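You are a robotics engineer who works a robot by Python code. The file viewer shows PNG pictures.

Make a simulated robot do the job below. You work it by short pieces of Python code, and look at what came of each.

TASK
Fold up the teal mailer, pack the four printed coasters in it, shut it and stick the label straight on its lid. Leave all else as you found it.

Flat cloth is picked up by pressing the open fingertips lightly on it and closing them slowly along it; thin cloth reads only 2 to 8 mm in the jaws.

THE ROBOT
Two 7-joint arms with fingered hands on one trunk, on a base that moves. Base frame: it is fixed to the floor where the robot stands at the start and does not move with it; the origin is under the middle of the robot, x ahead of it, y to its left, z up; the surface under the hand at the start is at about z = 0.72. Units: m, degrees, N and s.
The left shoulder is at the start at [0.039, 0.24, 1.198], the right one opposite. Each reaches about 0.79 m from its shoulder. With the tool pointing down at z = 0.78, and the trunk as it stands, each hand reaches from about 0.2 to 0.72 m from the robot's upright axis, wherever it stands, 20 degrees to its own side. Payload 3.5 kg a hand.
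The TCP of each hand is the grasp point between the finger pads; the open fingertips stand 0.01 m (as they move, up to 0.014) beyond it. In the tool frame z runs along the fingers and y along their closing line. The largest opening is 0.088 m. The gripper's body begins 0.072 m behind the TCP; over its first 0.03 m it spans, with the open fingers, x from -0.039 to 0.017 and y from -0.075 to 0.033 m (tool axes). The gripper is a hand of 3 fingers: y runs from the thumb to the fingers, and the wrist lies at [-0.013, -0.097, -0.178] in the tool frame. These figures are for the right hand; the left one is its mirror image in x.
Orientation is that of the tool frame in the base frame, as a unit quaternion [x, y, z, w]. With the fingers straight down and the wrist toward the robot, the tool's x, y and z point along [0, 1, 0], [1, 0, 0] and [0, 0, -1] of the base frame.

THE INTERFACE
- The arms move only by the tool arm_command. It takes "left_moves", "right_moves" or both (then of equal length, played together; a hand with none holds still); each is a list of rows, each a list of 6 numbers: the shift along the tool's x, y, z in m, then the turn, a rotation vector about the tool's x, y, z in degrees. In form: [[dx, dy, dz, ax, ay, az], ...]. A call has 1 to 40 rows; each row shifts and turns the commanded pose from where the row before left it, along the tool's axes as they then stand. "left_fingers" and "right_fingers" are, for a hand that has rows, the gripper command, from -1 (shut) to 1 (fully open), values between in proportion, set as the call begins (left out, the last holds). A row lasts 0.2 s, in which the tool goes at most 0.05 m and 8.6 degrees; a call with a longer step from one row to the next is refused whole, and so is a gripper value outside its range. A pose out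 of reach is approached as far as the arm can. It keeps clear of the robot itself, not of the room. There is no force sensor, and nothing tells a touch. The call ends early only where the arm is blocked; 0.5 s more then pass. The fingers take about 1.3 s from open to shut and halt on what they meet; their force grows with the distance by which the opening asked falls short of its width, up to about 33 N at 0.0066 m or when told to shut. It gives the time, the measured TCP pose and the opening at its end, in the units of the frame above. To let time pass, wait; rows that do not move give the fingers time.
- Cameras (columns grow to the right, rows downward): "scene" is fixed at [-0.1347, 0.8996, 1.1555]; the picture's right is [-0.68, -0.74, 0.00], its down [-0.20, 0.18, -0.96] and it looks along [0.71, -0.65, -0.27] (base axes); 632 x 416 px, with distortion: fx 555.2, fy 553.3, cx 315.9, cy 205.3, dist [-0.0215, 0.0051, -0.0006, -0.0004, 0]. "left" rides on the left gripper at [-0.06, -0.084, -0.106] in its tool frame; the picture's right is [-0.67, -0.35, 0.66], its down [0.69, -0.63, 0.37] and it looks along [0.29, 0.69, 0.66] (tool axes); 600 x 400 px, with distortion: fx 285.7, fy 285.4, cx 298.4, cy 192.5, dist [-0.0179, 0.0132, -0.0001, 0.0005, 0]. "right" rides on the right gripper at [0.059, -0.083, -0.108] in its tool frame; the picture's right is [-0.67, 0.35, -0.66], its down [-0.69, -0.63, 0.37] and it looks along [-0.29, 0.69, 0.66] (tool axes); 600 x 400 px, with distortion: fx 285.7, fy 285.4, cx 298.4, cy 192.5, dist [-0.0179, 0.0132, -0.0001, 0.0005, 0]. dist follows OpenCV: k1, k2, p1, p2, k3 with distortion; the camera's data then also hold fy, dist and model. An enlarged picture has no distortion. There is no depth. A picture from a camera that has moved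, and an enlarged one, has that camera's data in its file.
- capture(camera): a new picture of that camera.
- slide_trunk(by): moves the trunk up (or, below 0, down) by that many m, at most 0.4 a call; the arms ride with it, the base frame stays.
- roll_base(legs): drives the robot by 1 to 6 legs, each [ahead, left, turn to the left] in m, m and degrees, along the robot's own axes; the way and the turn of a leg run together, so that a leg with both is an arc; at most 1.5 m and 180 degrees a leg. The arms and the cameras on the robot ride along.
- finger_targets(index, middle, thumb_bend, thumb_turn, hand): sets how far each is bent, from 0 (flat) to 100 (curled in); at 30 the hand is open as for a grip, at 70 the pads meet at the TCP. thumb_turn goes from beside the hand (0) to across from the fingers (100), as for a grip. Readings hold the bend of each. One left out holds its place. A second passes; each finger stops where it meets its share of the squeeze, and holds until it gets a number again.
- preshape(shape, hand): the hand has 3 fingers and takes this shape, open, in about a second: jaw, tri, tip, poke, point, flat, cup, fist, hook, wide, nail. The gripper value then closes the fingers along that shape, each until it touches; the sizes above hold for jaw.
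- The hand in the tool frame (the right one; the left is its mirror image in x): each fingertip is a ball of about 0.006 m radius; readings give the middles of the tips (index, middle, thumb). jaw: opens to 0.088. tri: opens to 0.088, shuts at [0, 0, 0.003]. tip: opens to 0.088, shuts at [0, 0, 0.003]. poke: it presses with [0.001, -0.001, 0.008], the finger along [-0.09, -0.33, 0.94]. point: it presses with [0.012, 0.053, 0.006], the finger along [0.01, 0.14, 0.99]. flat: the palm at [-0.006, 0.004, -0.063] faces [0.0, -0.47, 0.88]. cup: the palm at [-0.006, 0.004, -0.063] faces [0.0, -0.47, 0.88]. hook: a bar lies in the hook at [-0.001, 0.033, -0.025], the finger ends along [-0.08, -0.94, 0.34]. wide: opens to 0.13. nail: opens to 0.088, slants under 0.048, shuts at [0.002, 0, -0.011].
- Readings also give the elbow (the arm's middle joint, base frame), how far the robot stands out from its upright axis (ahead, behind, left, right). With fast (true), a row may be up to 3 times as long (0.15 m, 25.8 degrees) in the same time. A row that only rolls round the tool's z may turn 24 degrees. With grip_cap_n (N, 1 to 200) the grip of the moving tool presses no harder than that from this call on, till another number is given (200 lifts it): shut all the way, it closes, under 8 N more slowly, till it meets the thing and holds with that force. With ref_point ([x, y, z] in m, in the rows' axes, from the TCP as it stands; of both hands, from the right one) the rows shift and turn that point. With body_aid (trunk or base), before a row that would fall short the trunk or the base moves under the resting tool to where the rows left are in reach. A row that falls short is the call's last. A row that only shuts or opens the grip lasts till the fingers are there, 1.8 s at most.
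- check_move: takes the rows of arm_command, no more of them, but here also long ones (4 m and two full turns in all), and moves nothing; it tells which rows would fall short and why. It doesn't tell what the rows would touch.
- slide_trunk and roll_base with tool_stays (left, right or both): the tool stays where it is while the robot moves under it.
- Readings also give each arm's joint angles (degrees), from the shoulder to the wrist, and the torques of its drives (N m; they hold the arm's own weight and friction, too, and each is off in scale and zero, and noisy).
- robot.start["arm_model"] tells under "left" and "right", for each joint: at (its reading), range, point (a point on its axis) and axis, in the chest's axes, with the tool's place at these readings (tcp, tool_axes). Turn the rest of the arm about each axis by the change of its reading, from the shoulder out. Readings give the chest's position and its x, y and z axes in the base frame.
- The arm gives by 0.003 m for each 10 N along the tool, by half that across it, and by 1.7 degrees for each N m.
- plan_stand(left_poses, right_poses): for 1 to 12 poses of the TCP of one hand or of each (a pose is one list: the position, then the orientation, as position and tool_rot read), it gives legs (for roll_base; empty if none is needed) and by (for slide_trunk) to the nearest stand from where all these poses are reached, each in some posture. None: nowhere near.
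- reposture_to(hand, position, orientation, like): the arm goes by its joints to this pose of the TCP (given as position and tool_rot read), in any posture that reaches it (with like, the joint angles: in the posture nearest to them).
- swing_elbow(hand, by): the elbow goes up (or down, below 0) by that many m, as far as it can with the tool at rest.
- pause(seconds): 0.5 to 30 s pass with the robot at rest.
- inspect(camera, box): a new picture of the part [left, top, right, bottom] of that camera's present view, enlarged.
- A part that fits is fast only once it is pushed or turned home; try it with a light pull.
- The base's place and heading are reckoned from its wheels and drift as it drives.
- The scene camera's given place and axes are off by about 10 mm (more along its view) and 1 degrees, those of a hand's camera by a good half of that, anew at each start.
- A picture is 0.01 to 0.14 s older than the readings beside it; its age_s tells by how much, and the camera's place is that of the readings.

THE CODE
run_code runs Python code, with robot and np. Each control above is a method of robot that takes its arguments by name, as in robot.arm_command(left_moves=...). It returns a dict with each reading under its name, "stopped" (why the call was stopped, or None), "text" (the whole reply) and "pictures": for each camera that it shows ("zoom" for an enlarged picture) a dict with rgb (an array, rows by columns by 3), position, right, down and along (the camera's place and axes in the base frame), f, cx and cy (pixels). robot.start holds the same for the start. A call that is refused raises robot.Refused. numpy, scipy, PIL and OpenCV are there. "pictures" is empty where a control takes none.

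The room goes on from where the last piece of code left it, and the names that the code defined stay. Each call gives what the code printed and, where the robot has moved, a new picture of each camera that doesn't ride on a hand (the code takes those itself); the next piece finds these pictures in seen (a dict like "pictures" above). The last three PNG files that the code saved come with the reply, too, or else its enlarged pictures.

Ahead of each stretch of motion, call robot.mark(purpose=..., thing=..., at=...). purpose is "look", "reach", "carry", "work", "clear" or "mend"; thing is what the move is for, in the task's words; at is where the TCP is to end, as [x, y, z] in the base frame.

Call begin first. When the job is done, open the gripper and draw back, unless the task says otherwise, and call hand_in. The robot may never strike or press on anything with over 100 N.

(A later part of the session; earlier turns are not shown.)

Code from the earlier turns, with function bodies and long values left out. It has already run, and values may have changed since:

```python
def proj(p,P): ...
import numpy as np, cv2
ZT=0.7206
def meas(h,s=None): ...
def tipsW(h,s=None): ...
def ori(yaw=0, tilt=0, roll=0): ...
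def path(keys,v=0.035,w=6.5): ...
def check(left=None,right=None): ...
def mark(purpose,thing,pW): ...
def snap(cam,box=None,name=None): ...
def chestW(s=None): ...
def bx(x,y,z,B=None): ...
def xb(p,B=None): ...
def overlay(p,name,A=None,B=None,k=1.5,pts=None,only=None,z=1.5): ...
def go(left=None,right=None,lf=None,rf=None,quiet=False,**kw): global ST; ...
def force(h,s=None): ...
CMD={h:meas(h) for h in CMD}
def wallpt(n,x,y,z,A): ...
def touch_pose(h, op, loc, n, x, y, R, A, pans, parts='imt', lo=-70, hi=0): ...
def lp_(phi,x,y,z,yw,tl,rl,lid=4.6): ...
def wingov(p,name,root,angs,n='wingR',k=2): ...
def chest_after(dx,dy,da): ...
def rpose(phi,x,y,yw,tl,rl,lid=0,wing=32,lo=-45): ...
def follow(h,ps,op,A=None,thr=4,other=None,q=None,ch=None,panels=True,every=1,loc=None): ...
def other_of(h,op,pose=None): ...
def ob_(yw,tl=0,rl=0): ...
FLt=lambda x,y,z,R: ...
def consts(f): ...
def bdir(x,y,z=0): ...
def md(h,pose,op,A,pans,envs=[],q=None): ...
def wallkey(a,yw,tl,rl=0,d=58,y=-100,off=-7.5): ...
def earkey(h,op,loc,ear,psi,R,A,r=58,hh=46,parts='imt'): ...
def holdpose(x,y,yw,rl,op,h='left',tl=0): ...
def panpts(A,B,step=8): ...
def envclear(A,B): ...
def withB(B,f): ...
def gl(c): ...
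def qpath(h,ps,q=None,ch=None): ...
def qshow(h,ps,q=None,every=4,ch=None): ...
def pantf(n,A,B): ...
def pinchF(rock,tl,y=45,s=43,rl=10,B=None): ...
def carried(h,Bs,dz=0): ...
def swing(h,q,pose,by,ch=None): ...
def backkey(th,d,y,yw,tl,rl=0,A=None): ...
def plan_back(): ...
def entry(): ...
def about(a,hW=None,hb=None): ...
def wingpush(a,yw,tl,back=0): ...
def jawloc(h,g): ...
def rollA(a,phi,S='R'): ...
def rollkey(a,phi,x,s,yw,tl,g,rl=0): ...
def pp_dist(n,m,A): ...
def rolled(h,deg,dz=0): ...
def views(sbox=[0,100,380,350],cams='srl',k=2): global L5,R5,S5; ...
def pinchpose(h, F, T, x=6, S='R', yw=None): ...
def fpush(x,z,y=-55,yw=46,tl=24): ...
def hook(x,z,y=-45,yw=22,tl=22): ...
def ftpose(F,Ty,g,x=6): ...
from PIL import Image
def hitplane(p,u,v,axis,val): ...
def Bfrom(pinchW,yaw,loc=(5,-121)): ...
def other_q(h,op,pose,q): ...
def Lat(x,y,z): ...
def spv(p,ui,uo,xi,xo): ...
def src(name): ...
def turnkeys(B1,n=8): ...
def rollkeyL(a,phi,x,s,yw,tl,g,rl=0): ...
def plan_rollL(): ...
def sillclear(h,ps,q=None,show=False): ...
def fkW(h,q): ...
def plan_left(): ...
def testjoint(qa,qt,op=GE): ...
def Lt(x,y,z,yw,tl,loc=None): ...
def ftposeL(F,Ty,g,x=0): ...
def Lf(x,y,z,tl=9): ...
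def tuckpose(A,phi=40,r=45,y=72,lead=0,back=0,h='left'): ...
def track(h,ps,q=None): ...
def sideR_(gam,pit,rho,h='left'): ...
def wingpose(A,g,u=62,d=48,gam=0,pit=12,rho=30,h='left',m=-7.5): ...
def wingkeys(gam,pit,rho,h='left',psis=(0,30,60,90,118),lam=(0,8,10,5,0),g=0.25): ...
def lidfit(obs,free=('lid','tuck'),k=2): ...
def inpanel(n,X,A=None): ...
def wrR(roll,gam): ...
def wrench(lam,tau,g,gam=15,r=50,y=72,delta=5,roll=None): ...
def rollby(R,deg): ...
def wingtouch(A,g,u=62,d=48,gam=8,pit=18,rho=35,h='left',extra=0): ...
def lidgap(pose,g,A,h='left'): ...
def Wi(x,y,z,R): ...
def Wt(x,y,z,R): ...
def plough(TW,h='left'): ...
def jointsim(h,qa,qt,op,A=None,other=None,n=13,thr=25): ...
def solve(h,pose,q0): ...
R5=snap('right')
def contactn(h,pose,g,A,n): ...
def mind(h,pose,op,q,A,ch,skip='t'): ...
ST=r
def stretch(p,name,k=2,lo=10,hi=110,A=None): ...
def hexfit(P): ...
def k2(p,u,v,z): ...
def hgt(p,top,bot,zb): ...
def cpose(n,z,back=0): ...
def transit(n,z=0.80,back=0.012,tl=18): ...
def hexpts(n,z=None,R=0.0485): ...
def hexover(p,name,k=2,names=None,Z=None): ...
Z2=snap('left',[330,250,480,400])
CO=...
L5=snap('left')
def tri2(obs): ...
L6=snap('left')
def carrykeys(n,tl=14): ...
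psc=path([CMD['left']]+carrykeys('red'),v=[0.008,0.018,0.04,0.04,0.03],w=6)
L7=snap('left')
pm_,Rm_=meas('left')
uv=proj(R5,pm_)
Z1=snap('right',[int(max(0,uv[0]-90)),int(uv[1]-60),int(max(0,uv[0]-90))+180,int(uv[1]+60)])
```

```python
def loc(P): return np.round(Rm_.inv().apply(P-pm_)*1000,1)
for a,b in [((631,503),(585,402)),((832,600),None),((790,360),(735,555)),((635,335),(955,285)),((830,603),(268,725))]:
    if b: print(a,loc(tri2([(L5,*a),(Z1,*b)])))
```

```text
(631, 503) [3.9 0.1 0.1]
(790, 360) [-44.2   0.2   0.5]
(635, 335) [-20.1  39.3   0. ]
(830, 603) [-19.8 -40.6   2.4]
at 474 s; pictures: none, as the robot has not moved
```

```python
def placepose(i,dz=0,xy=(-2,-2)): return (bx(xy[0],xy[1],13.0+8.3*i+dz),ob_(0,1,0))
ps=path([CMD['left'],placepose(0,35),placepose(0,6),placepose(0)],v=[0.022,0.014,0.004],w=6); print(len(ps))
follow('left',ps,1.0,thr=8,every=2)
go(left=ps)
print(force('left')[0],np.round(xb(tipsW('left')),1))
mark('clear','red printed coaster',CMD['left'][0])
go(left=[CMD['left']],lf=0.55)
print(force('left')[0],np.round(xb(tipsW('left')),1))
views(cams='rl')
```

```text
8
0 [-8  2 79] [  47   12  -45  105   45 -130  114]  
2 [-2 -2 48] [  48   14  -48   99   43 -122  112]  
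4 [-2 -2 26] [  48   15  -51   97   40 -117  112]  
6 [-2 -2 15] [  48   15  -52   96   39 -114  112]  t0-base:4 t-table:7 i0-base:5 i-table:8 m0-base:4 m-table:7
7 [-2 -2 13] [  48   15  -52   95   39 -114  112]  t0-base:2 t-table:5 i0-base:3 i-table:6 m0-base:2 m-table:5
left W [-0.2134  0.2749  0.735 ] err mm [1.4 1.  1.4] rot [-0.2 -0.  -0.3] gap 0.0777 bend [35.0, 37.0, 35.0, 98.0] q [  47   14  -52   96   38 -114  111] elbow [-0.44  0.52  0.87]
right W [-0.1492  0.1051  0.9073] err mm [4.4 0.5 1.7] rot [-0.   0.2  0. ] gap 0.0559 bend [44.0, 44.0, 45.0, 99.0] q [ 38  39 -10  81 133 -69   1] elbow [-0.48 -0.13  0.9 ]
[-7.2  0.9  4. ] [[ 43.3  -6.3  10.8]
 [ 42.    7.4  10.7]
 [-48.9  -0.4  12.1]]
left W [-0.2139  0.2745  0.7352] err mm [1.  0.6 1.6] rot [-0.2 -0.  -0.3] gap 0.0966 bend [27.0, 26.0, 10.0, 98.0] q [  47   14  -51   96   38 -115  111] elbow [-0.44  0.52  0.87]
right W [-0.1494  0.105   0.9073] err mm [4.3 0.5 1.7] rot [-0.   0.2  0. ] gap 0.0559 bend [44.0, 44.0, 45.0, 99.0] q [ 38  39 -10  81 133 -69   1] elbow [-0.48 -0.13  0.9 ]
[-6.4  0.6  3.9] [[ 52.2  -7.3  15.1]
 [ 54.8   7.9  16. ]
 [-57.2  -1.5  15.5]]
at 481 s; pictures: scene, o2.png, o3.png
```

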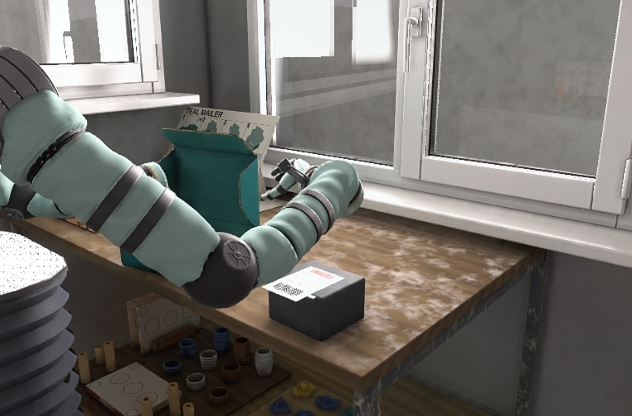

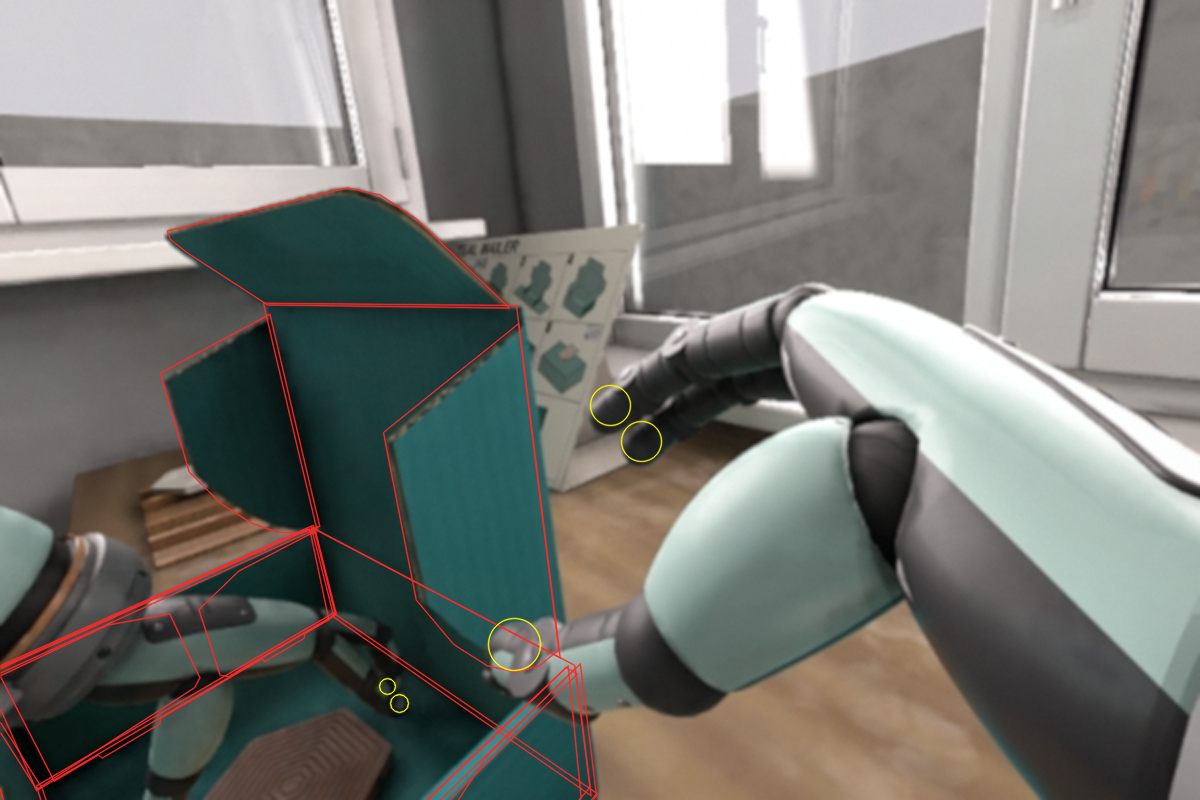

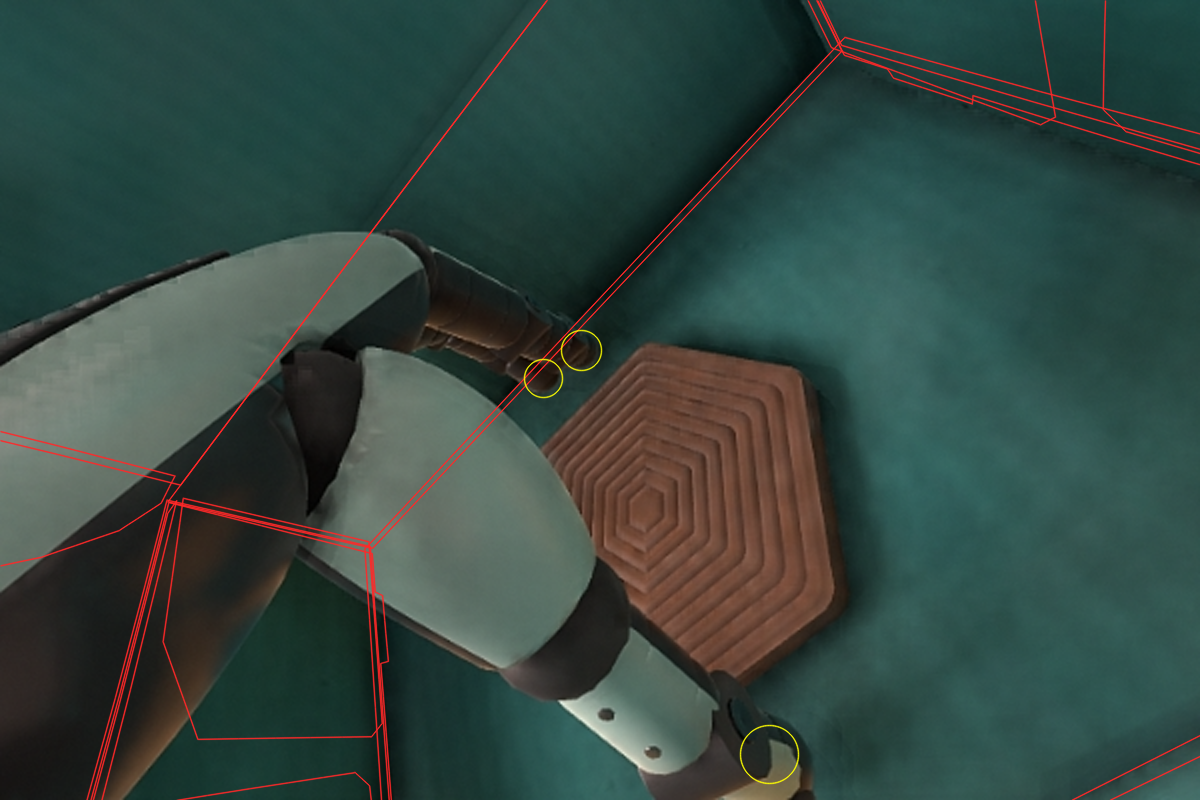

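```python
for nm,pp in [('rail1 near',[(931,6),(880,240),(815,480),(762,788)]),('rail1 far',[(905,11),(843,268),(812,410),(727,768)]),('rail2 near',[(806,52),(748,272),(730,342)]),('rail2 far',[(788,57),(725,266),(708,338)]),
              ('rail3 near',[(660,106),(615,268),(590,340)]),('rail3 far',[(645,109),(585,285),(573,322)]),('rail4 near',[(598,129)]),('rail4 far',[(586,133)])]:
    print(nm,[np.round(k2(L7,u,v,0.7355)[:2],4).tolist() for u,v in pp])
for n,uv in {'green':[(810,62),(933,48),(952,160),(813,272),(704,247),(711,154)],'blue':[(602,136),(654,159),(627,247),(547,297),(512,261),(535,189)]}.items():
    x,e=hexfit([k2(L7,u,v,0.744) for u,v in uv]); print(n,np.round(x[:2],4),round(x[2]*1732,1),round((x[3]+30)%60,1),round(e,1))
q0=ST['left_joint angles']
for n,yw,rl in [('white',98.8,0),('blue',91.2,0),('blue',91.2,-8),('blue',91.2,-14),('green',104.5,0)]:
    for ch,nm in ((chestW(),'here'),(chest_after(0.04,0,0),'+4cm')):
        pose=(np.r_[CO[n][:2],0.742],ori(yw,2,rl)); ps=path([CMD['left'],(bx(-60,70,120),ob_(0,15,0)),(np.array([-0.26,0.52,0.83]),ori(0.55*yw,15)),(pose[0]+[0,0,0.05],pose[1]),pose])
        o=qpath('left',ps,ch=ch); print(n,yw,rl,nm,np.round(o[-1][0]).astype(int),round(o[-1][1],4),np.round(o[-1][2][3],2),'q6min',round(min(x[0][5] for x in o)))
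```

```text
rail1 near [[-0.0024, 0.6497], [-0.0972, 0.6483], [-0.1757, 0.6507], [-0.2546, 0.6454]]
rail1 far [[-0.0001, 0.6585], [-0.1063, 0.6578], [-0.1549, 0.6565], [-0.255, 0.6553]]
rail2 near [[-0.0028, 0.6952], [-0.105, 0.6926], [-0.1331, 0.6916]]
rail2 far [[-0.002, 0.7033], [-0.1016, 0.7034], [-0.1316, 0.7014]]
rail3 near [[-0.0039, 0.7713], [-0.0972, 0.7629], [-0.1333, 0.7628]]
rail3 far [[-0.0022, 0.7819], [-0.1049, 0.7792], [-0.1243, 0.7783]]
rail4 near [[-0.0046, 0.8154]]
rail4 far [[-0.0043, 0.8252]]
green [-0.0656  0.675 ] 81.6 44.2 1.0
blue [-0.0689  0.7945] 83.4 31.1 3.4
white 98.8 0 here [  36   34    6   71   34 -126  131] 0.0 [-0.48  0.65  0.89] q6min -154
white 98.8 0 +4cm [  28   31   11   83   35 -131  131] 0.0 [-0.48  0.65  0.87] q6min -156
blue 91.2 0 here [ 76  32 -31   2  34 -73 109] 0.0169 [-0.34  0.57  1.03] q6min -152
blue 91.2 0 +4cm [ 57  38 -12  37  31 -99 118] 0.0001 [-0.36  0.64  0.96] q6min -155
blue 91.2 -8 here [ 66  36 -19  19  26 -79 116] 0.0003 [-0.37  0.61  1.  ] q6min -152
blue 91.2 -8 +4cm [ 49  39 -10  51  31 -98 124] 0.0 [-0.39  0.65  0.94] q6min -155
blue 91.2 -14 here [ 56  38 -16  37  27 -83 123] 0.0001 [-0.4   0.64  0.96] q6min -152
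blue 91.2 -14 +4cm [ 44  40  -9  58  30 -95 127] 0.0 [-0.41  0.66  0.93] q6min -155
green 104.5 0 here [ 80  22 -18   2  26 -94 136] 0.0155 [-0.33  0.52  1.04] q6min -156
green 104.5 0 +4cm [  60   22   -1   40   25 -122  144] 0.0001 [-0.34  0.56  0.95] q6min -157
at 481 s; pictures: none, as the robot has not moved
```

```python
CO['green']=np.array([-0.066,0.6748,44.3]); CO['blue']=np.array([-0.069,0.7942,31.1])
def gpose(n,z,yw,s=0,tl=2,rl=0,back=0):
    x,y,a=CO[n]; t=np.radians(yw); return (np.array([x-s*np.sin(t)-back*np.cos(t),y+s*np.cos(t)-back*np.sin(t),z]),ori(yw,tl,rl))
G=dict(n='green',yw=51,s=0.004)
KL=[CMD['left'],(CMD['left'][0]+[0,0,0.03],CMD['left'][1]),(bx(-12,6,92),ob_(0,6,0)),(bx(-74,70,122),ob_(-3,17,0)),(np.array([-0.255,0.50,0.832]),ori(30,17)),
    (np.array([-0.135,0.625,0.805]),ori(46,8)),gpose(z=0.768,back=0.002,**G),gpose(z=0.742,**G)]
psl=path(KL,v=[0.016,0.028,0.04,0.045,0.045,0.03,0.009],w=7); print(len(psl))
q=follow('left',psl,1.35,thr=10,every=2)
print(sillclear('left',psl))
```

```text
24
0 [-2 -2 26] [  47   14  -50   97   39 -117  111]  
2 [-5  0 68] [  47   13  -46  103   42 -127  113]  
4 [-32  21 106] [  42   13  -47  116   39 -137  116]  
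6 [-74  70 122] [  35   20  -52  133   34 -142  117]  
8 [-53 129 120] [  31   29  -46  137   35 -140  118]  
10 [-16 198 114] [  27   35  -37  135   37 -137  120]  
12 [ 26 252 108] [  27   41  -29  129   40 -131  120]  
14 [ 88 295  97] [  32   45  -25  115   44 -122  117]  
16 [145 327  84] [  39   46  -24   98   46 -112  112]  
18 [192 351  67] [  46   45  -26   80   46 -101  104]  
20 [218 364  47] [ 50  44 -27  67  44 -93  99]  
22 [219 365  30] [ 50  43 -29  64  42 -89  98]  t-rack:-6 i-rack:-3 m-rack:-4
23 [220 365  21] [ 50  42 -29  63  42 -87  98]  t-rack:-6 i-rack:-6 m-rack:-6
(108, 16, array([-0.47,  0.69,  0.93]), array([ 50.,  42., -29.,  63.,  42., -87.,  98.]), np.float64(0.0002))
at 481 s; pictures: none, as the robot has not moved
```

```python
mark('reach','green printed coaster',psl[-1][0])
go(left=psl)
print(np.round(tipsW('left'),4),force('left')[0])
L5=snap('left'); hexover(L5,'o1.png',names=['green','blue','white'])
views(cams='r')
```

```text
left W [-0.0684  0.6775  0.7427] err mm [0.7 0.2 0.7] rot [-0.1  0.4 -0.2] gap 0.0966 bend [27.0, 26.0, 10.0, 98.0] q [ 50  42 -27  64  41 -89  97] elbow [-0.43  0.66  0.94]
right W [-0.1481  0.1061  0.9057] err mm [5.5 1.5 0.1] rot [-0.1  0.1  0.1] gap 0.0559 bend [44.0, 44.0, 45.0, 99.0] q [ 38  39 -10  82 133 -69   1] elbow [-0.48 -0.13  0.9 ]
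[[-0.0305  0.7153  0.7438]
 [-0.0397  0.7273  0.7448]
 [-0.104   0.6334  0.7434]] [-4.7 -3.1  3.4]
at 486 s; pictures: scene, o1.png, o2.png
```

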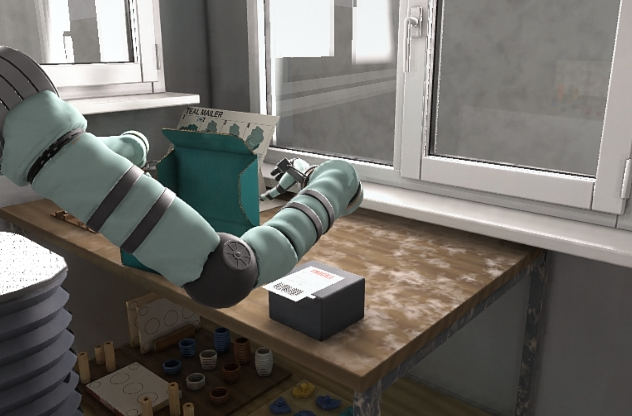

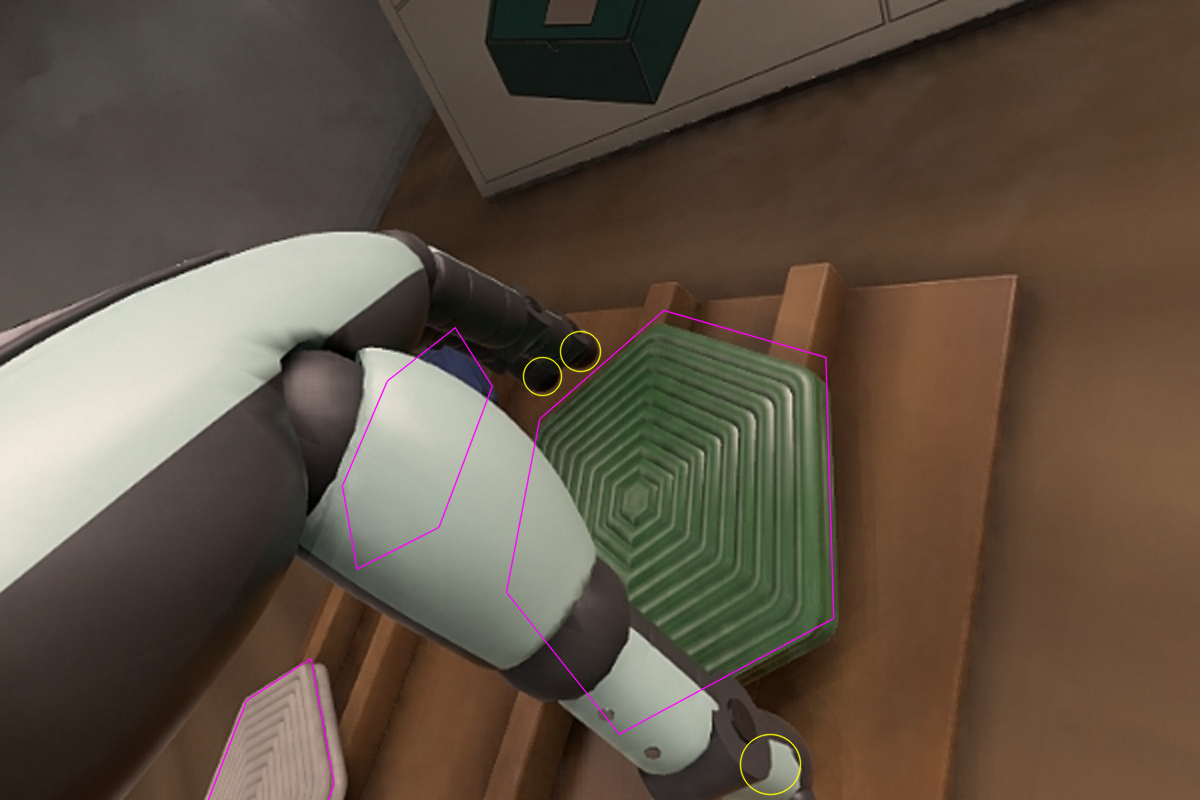

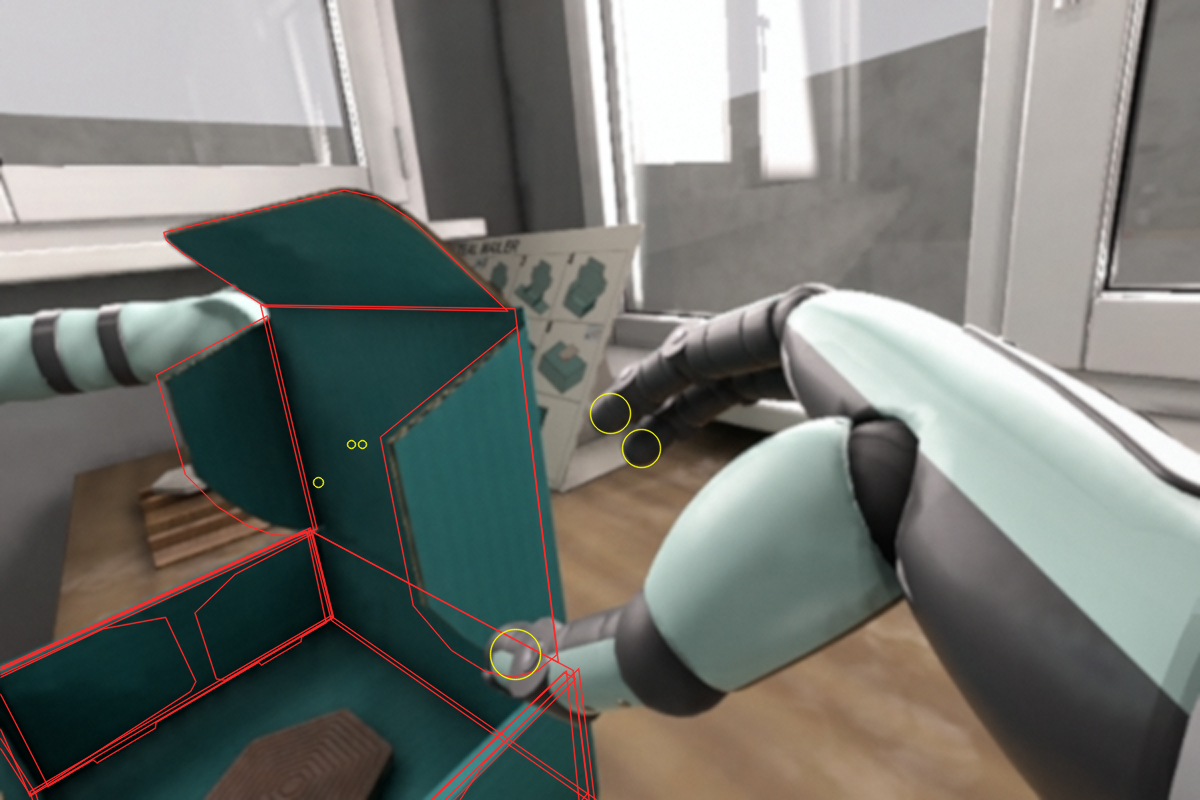

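```python
for a,b in [((637,500),(807,161)),((657,324),(810,62)),((820,372),(933,48)),((828,622),(952,160))]:
    print(np.round(tri2([(L5,*a),(L7,*b)]),4))
print('plate corner',np.round(tri2([(L5,1016,276),(L7,1059,-2)]),4),'rail corner',np.round(tri2([(L5,828,263),(L7,931,5)]),4))
```

```text
[-0.0688  0.6748  0.7457]
[-0.0257  0.6827  0.749 ]
[-0.036   0.6403  0.7465]
[-0.08    0.6288  0.7456]
plate corner [-0.0031  0.6158  0.7221] rail corner [-0.0056  0.6483  0.7381]
at 486 s; pictures: none, as the robot has not moved
```

```python
go(left=[CMD['left']],lf=-1,grip_cap_n=10)
pm_,Rm_=meas('left'); print(np.round(Rm_.inv().apply(tipsW('left')-pm_)*1000,1),force('left')[0])
L6=snap('left'); Image.fromarray(cv2.resize(L6['rgb'],None,fx=2,fy=2,interpolation=cv2.INTER_CUBIC)).save('o1.png')
ok=0.070<ST['left_finger_gap']<0.086
KC=[CMD['left'],gpose(z=0.76,**G),gpose(z=0.792,back=0.018,**G),(np.array([-0.15,0.60,0.815]),ori(45,8)),(np.array([-0.262,0.495,0.835]),ori(30,15)),(bx(-74,70,122),ob_(-1,15,0)),(bx(-14,6,98),ob_(2,5,0))]
psc=path(KC,v=[0.008,0.016,0.035,0.04,0.04,0.03],w=6); print(len(psc),[np.round(p[0][2],3) for p in psc[:7]])
if ok:
    mark('carry','green printed coaster',bx(0,0,20))
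    go(left=psc[:5])
    pm_,Rm_=meas('left'); print(np.round(Rm_.inv().apply(tipsW('left')-pm_)*1000,1))
    L8=snap('left'); Image.fromarray(cv2.resize(L8['rgb'],None,fx=2,fy=2,interpolation=cv2.INTER_CUBIC)).save('o2.png')
    follow('left',psc[5:],1.0,thr=15,every=3)
```

```text
left W [-0.0679  0.677   0.7423] err mm [ 1.2 -0.3  0.3] rot [-0.1  0.2 -0.3] gap 0.0754 bend [37.0, 36.0, 34.0, 98.0] q [ 50  42 -27  64  41 -89  97] elbow [-0.43  0.66  0.94]
right W [-0.1484  0.106   0.9058] err mm [5.2 1.4 0.2] rot [-0.1  0.1  0.1] gap 0.0559 bend [44.0, 44.0, 45.0, 99.0] q [ 38  39 -10  82 133 -69   1] elbow [-0.48 -0.13  0.9 ]
[[ -4.7  42.2   3.3]
 [ 10.   42.7   3.5]
 [  0.  -48.8   1.9]] [-4.7 -1.7  4.3]
22 [np.float64(0.747), np.float64(0.753), np.float64(0.76), np.float64(0.77), np.float64(0.781), np.float64(0.792), np.float64(0.801)]
left W [-0.0729  0.6702  0.781 ] err mm [ 1.7 -0.1 -0.4] rot [-0.1  0.4 -0.2] gap 0.0749 bend [37.0, 36.0, 34.0, 98.0] q [ 50  44 -25  72  46 -98 100] elbow [-0.43  0.67  0.95]
right W [-0.1482  0.1061  0.9056] err mm [5.4 1.5 0. ] rot [0.  0.1 0.2] gap 0.0559 bend [44.0, 44.0, 45.0, 99.0] q [ 38  39 -10  82 133 -69   1] elbow [-0.48 -0.13  0.9 ]
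[[ -4.7  42.2   3.3]
 [ 10.   42.7   3.5]
 [  0.  -48.8   1.9]]
0 [206 354  71] [  49   44  -24   75   47 -102  102]  
3 [125 305  94] [  38   44  -23  104   48 -120  115]  
6 [ 20 248 111] [  28   40  -28  130   45 -137  123]  
9 [-40 160 119] [  30   30  -41  137   41 -145  122]  
12 [-74  70 122] [  35   18  -50  132   39 -148  121]  
15 [-40  18 107] [  43   12  -47  116   44 -143  121]  
16 [-14   6  98] [  48   11  -45  108   47 -138  119]
at 490 s; pictures: scene, o1.png, o2.png
```

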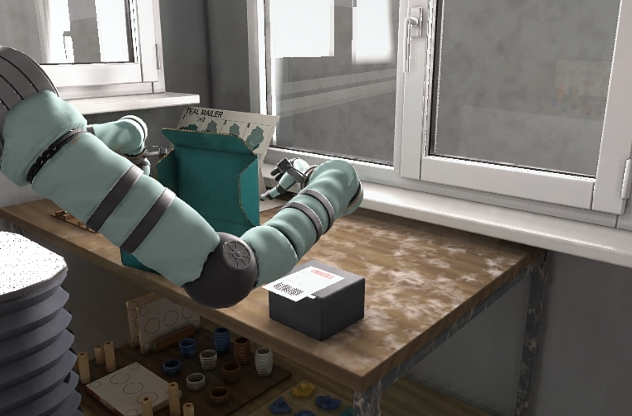

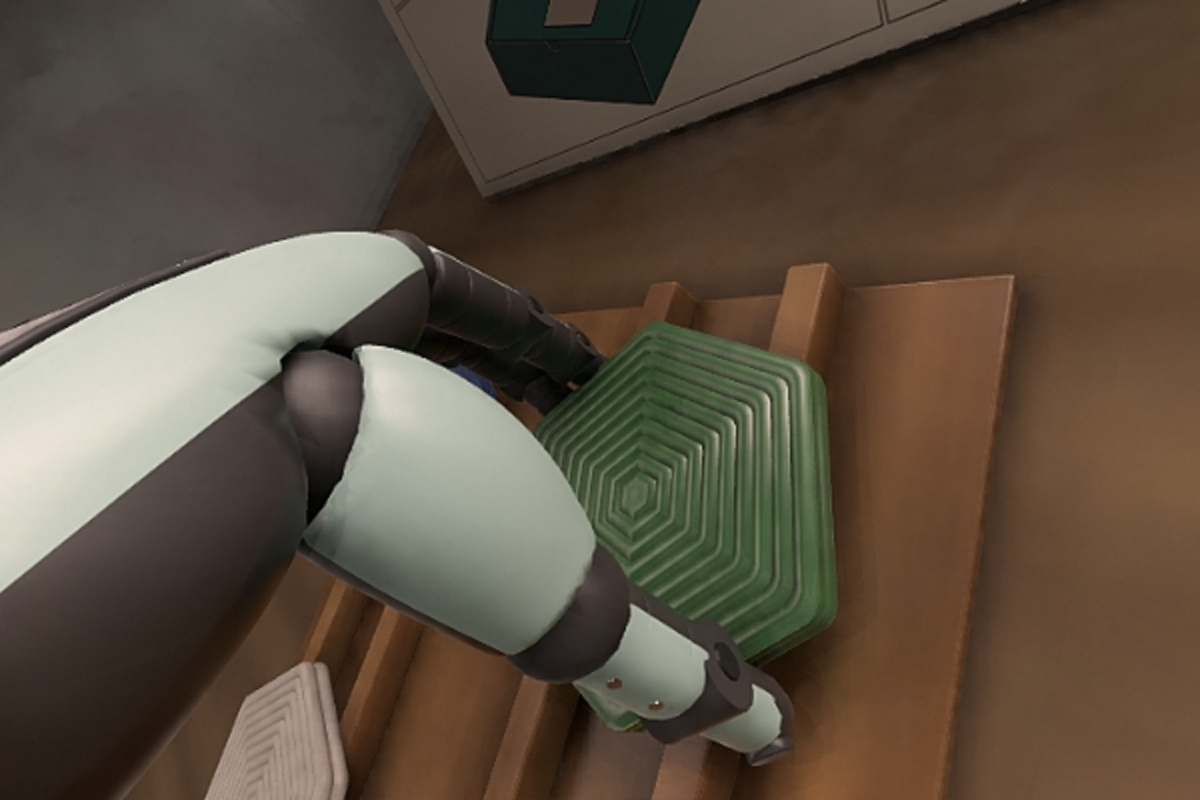

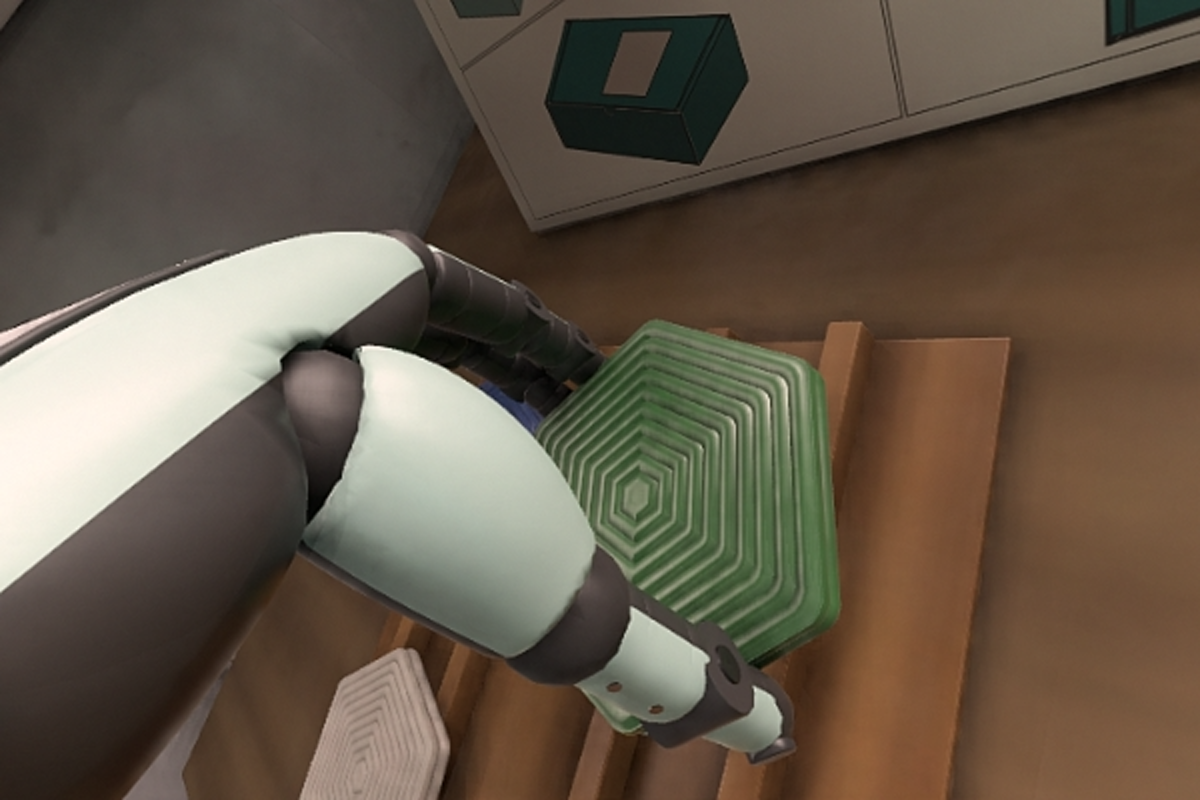

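```python
def place(i,dz,xy,yw,tl=2,rl=0): return (bx(xy[0],xy[1],9.0+8.5*i+dz),ob_(yw,tl,rl))
PG=dict(xy=(-0.5,4),yw=6.7)
KC2=KC[:-1]+[(bx(-14,10,100),ob_(5,6,0)),place(1,35,**PG),place(1,6,**PG),place(1,0,**PG)]
ps=path([CMD['left']]+KC2[2:],v=[0.02,0.035,0.04,0.04,0.03,0.022,0.014,0.004],w=6); print(len(ps))
follow('left',ps,1.0,thr=10,every=4)
go(left=ps)
print(force('left')[0],np.round(xb(tipsW('left')),1))
views(cams='rl')
```

```text
24
0 [206 354  71] [  49   44  -24   75   47 -102  102]  
4 [ 92 287 101] [  34   43  -24  113   48 -126  119]  
8 [-23 195 117] [  28   34  -36  136   42 -143  123]  
12 [-74  70 122] [  35   18  -50  132   39 -148  121]  
16 [-7  7 86] [  47   10  -44  104   45 -138  121]  
20 [-1  4 30] [  48   13  -50   96   41 -124  121]  
23 [-1  4 17] [  48   14  -52   95   40 -121  121]  t0-base:6 t-table:9 i0-base:8 m0-base:7
left W [-0.2135  0.2814  0.7383] err mm [1.  1.3 0.2] rot [ 0.   0.  -0.1] gap 0.0745 bend [38.0, 37.0, 34.0, 97.0] q [  47   13  -51   95   39 -122  120] elbow [-0.44  0.52  0.87]
right W [-0.1496  0.1067  0.9057] err mm [4.  2.1 0.1] rot [0.  0.1 0.2] gap 0.0559 bend [44.0, 44.0, 45.0, 99.0] q [ 38  39 -10  82 133 -69   1] elbow [-0.48 -0.13  0.9 ]
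[-7.1 -0.5  4.8] [[ 42.    4.8  15.8]
 [ 41.6  21.1  16. ]
 [-49.7  -0.9  15.2]]
at 496 s; pictures: scene, o2.png, o3.png
```

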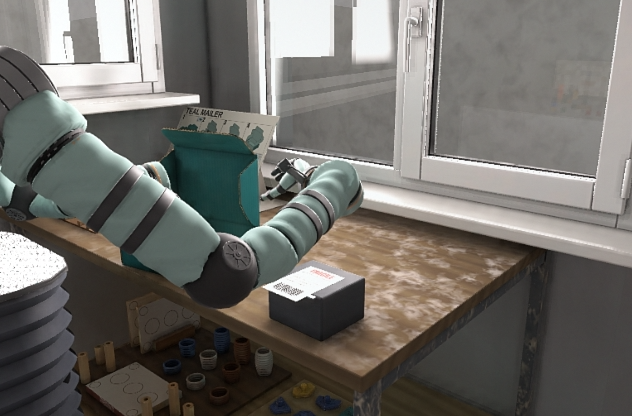

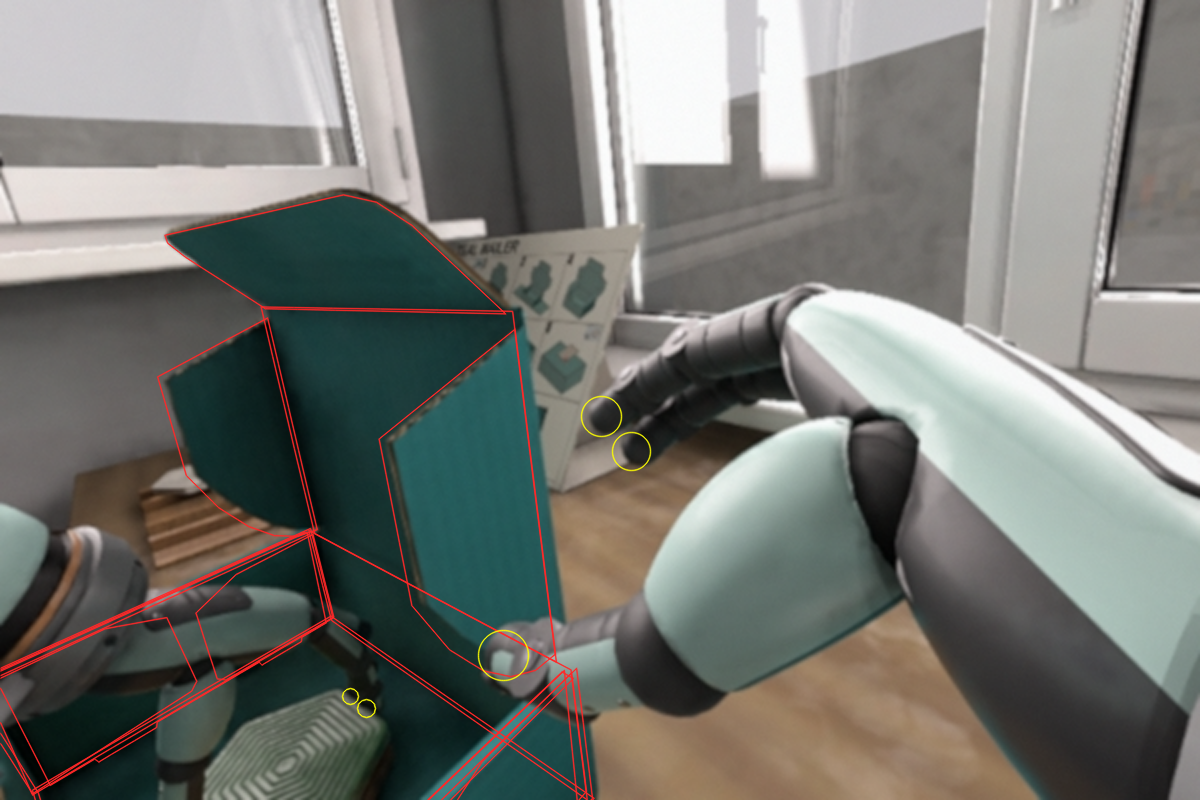

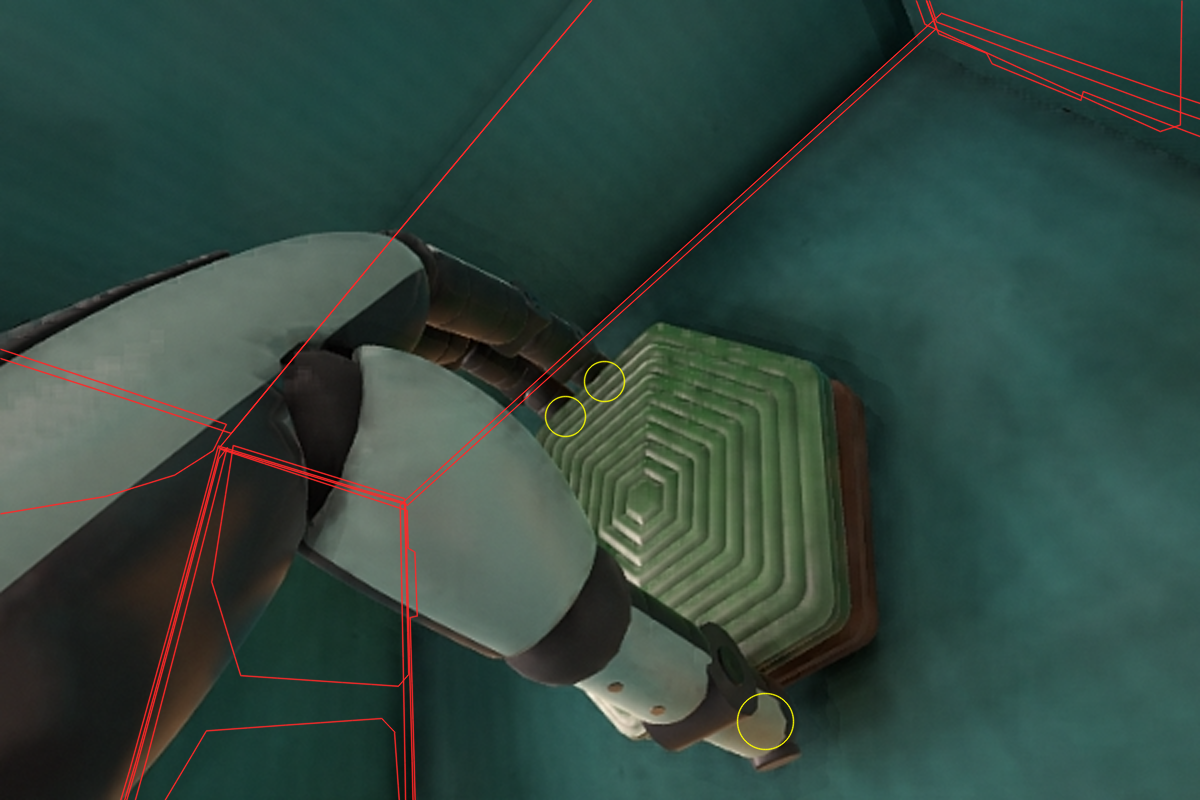

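```python
mark('clear','green printed coaster',CMD['left'][0])
go(left=[CMD['left']],lf=0.55)
L9=snap('left'); Image.fromarray(cv2.resize(L9['rgb'],None,fx=2,fy=2,interpolation=cv2.INTER_CUBIC)).save('o1.png')
for p_,uv in ((L8,[(402,650),(437,745),(333,685)]),):
    print([np.round(k2(p_,u,v,0.7455),4) for u,v in uv],np.round(k2(p_,360,775,0.7455),4))
G=dict(n='white',yw=98.8,s=0.0,tl=2,rl=0)
KL=[CMD['left'],(CMD['left'][0]+[0,0,0.03],CMD['left'][1]),(bx(-12,10,95),ob_(5,7,0)),(bx(-74,70,122),ob_(2,19,0)),(np.array([-0.262,0.50,0.83]),ori(32,22,-5)),
    (np.array([-0.232,0.68,0.815]),ori(68,14,-10)),gpose(z=0.785,back=0.012,**G)]
psl=path(KL,v=[0.016,0.028,0.04,0.045,0.045,0.035],w=7.5); print(len(psl))
q=follow('left',psl,1.35,thr=10,every=2)
print(sillclear('left',psl))
```

```text
left W [-0.2135  0.2817  0.7382] err mm [1.1 1.6 0.1] rot [ 0.   0.  -0.1] gap 0.0982 bend [27.0, 26.0, 5.0, 99.0] q [  47   13  -51   95   39 -122  120] elbow [-0.44  0.52  0.87]
right W [-0.1496  0.1067  0.9057] err mm [4.  2.1 0.1] rot [0.  0.1 0.2] gap 0.0559 bend [44.0, 44.0, 45.0, 99.0] q [ 38  39 -10  81 133 -69   1] elbow [-0.48 -0.13  0.9 ]
[array([-0.1515,  0.7968,  0.7455]), array([-0.1674,  0.7547,  0.7455]), array([-0.1826,  0.8393,  0.7455])] [-0.1962  0.7928  0.7455]
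22
0 [-1  4 31] [  48   13  -50   96   40 -124  120]  
2 [-4  6 72] [  47   11  -46  102   43 -133  120]  
4 [-33  23 108] [  43   11  -47  115   40 -144  122]  
6 [-74  70 122] [  35   18  -54  131   33 -149  124]  
8 [-53 125 119] [  33   29  -51  136   33 -143  127]  
10 [-19 195 112] [  30   40  -45  136   33 -136  131]  
12 [  9 264 107] [  25   47  -36  133   35 -132  135]  
14 [ 36 338 101] [  21   50  -24  127   41 -131  140]  
16 [ 60 400  94] [  21   49  -15  117   46 -132  143]  
18 [ 83 444  85] [  25   46   -9  105   51 -135  145]  
20 [104 479  72] [  32   44   -5   88   55 -139  146]  
21 [114 491  64] [  37   43   -4   78   56 -140  147]  
(89, 15, array([-0.56,  0.72,  0.9 ]), array([  37.,   43.,   -4.,   78.,   56., -140.,  147.]), np.float64(0.0002))
at 497 s; pictures: scene, o1.png
```

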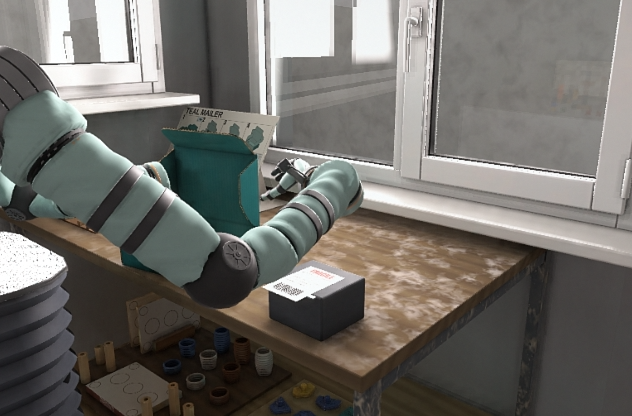

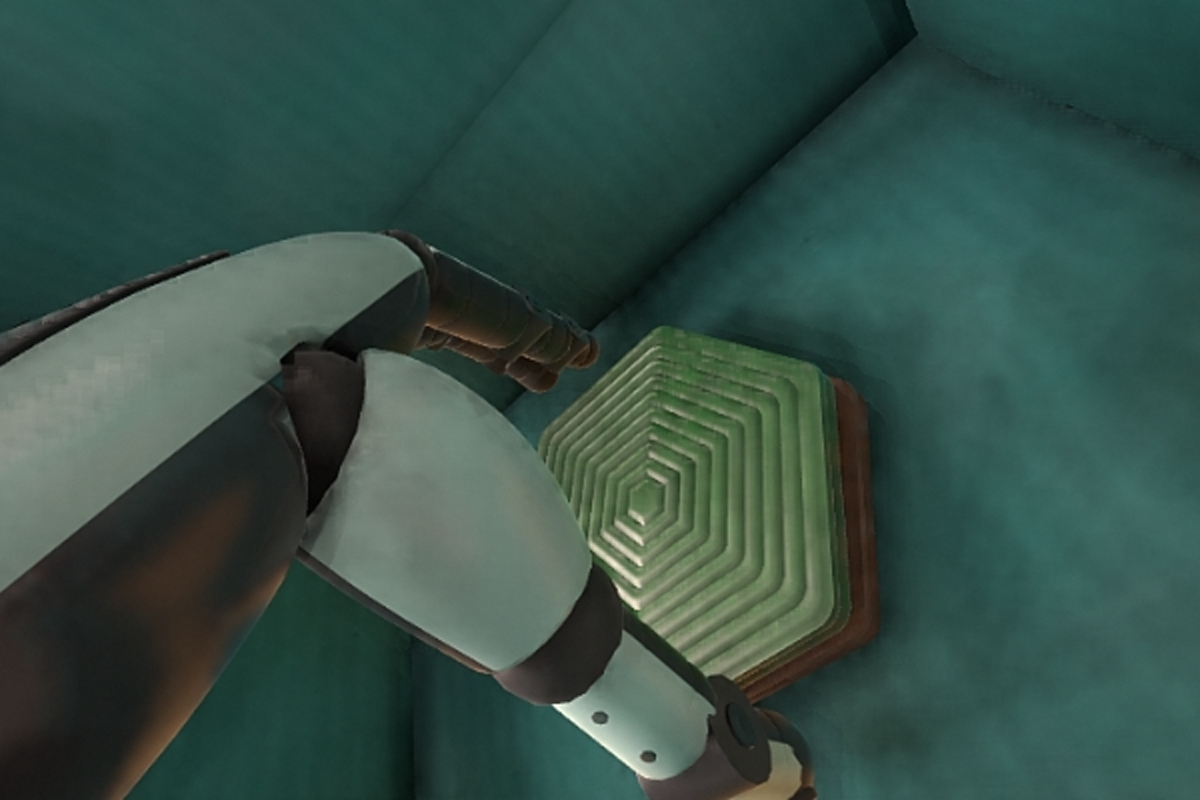

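```python
STK=xb(k2(L9,645,497,ZT+0.020)); print('stack',np.round(STK,1))
CO['white']=np.array([-0.198,0.7922,38.8])
r=check(left=psl)
if 'every row' in r['text']:
    mark('reach','white printed coaster',gpose(z=0.742,**G)[0])
    go(left=psl)
    ZC=0.7452
    L5=snap('left'); hexover(L5,'o1.png',names=['blue','white']); Image.fromarray(cv2.resize(L5['rgb'],None,fx=2,fy=2,interpolation=cv2.INTER_CUBIC)).save('o2.png')
```

```text
stack [-0.8  3.3 20. ]
every row is in reach
left fingertips at the last pose, as now bent (base frame): [[1.4, 0.421, 0.785], [1.4, 0.436, 0.787], [1.294, 0.396, 0.785]]
left W [-0.1944  0.7804  0.7849] err mm [ 2.9 -0.1 -0.1] rot [-0.3  0.1 -0.4] gap 0.1018 bend [27.0, 26.0, 4.0, 99.0] q [  38   41   -2   78   55 -141  146] elbow [-0.48  0.68  0.91]
right W [-0.1493  0.1067  0.9063] err mm [4.3 2.2 0.7] rot [-0.   0.2  0.1] gap 0.0559 bend [44.0, 44.0, 45.0, 99.0] q [ 38  39 -10  82 133 -69   1] elbow [-0.47 -0.14  0.9 ]
at 503 s; pictures: scene, o1.png, o2.png
```

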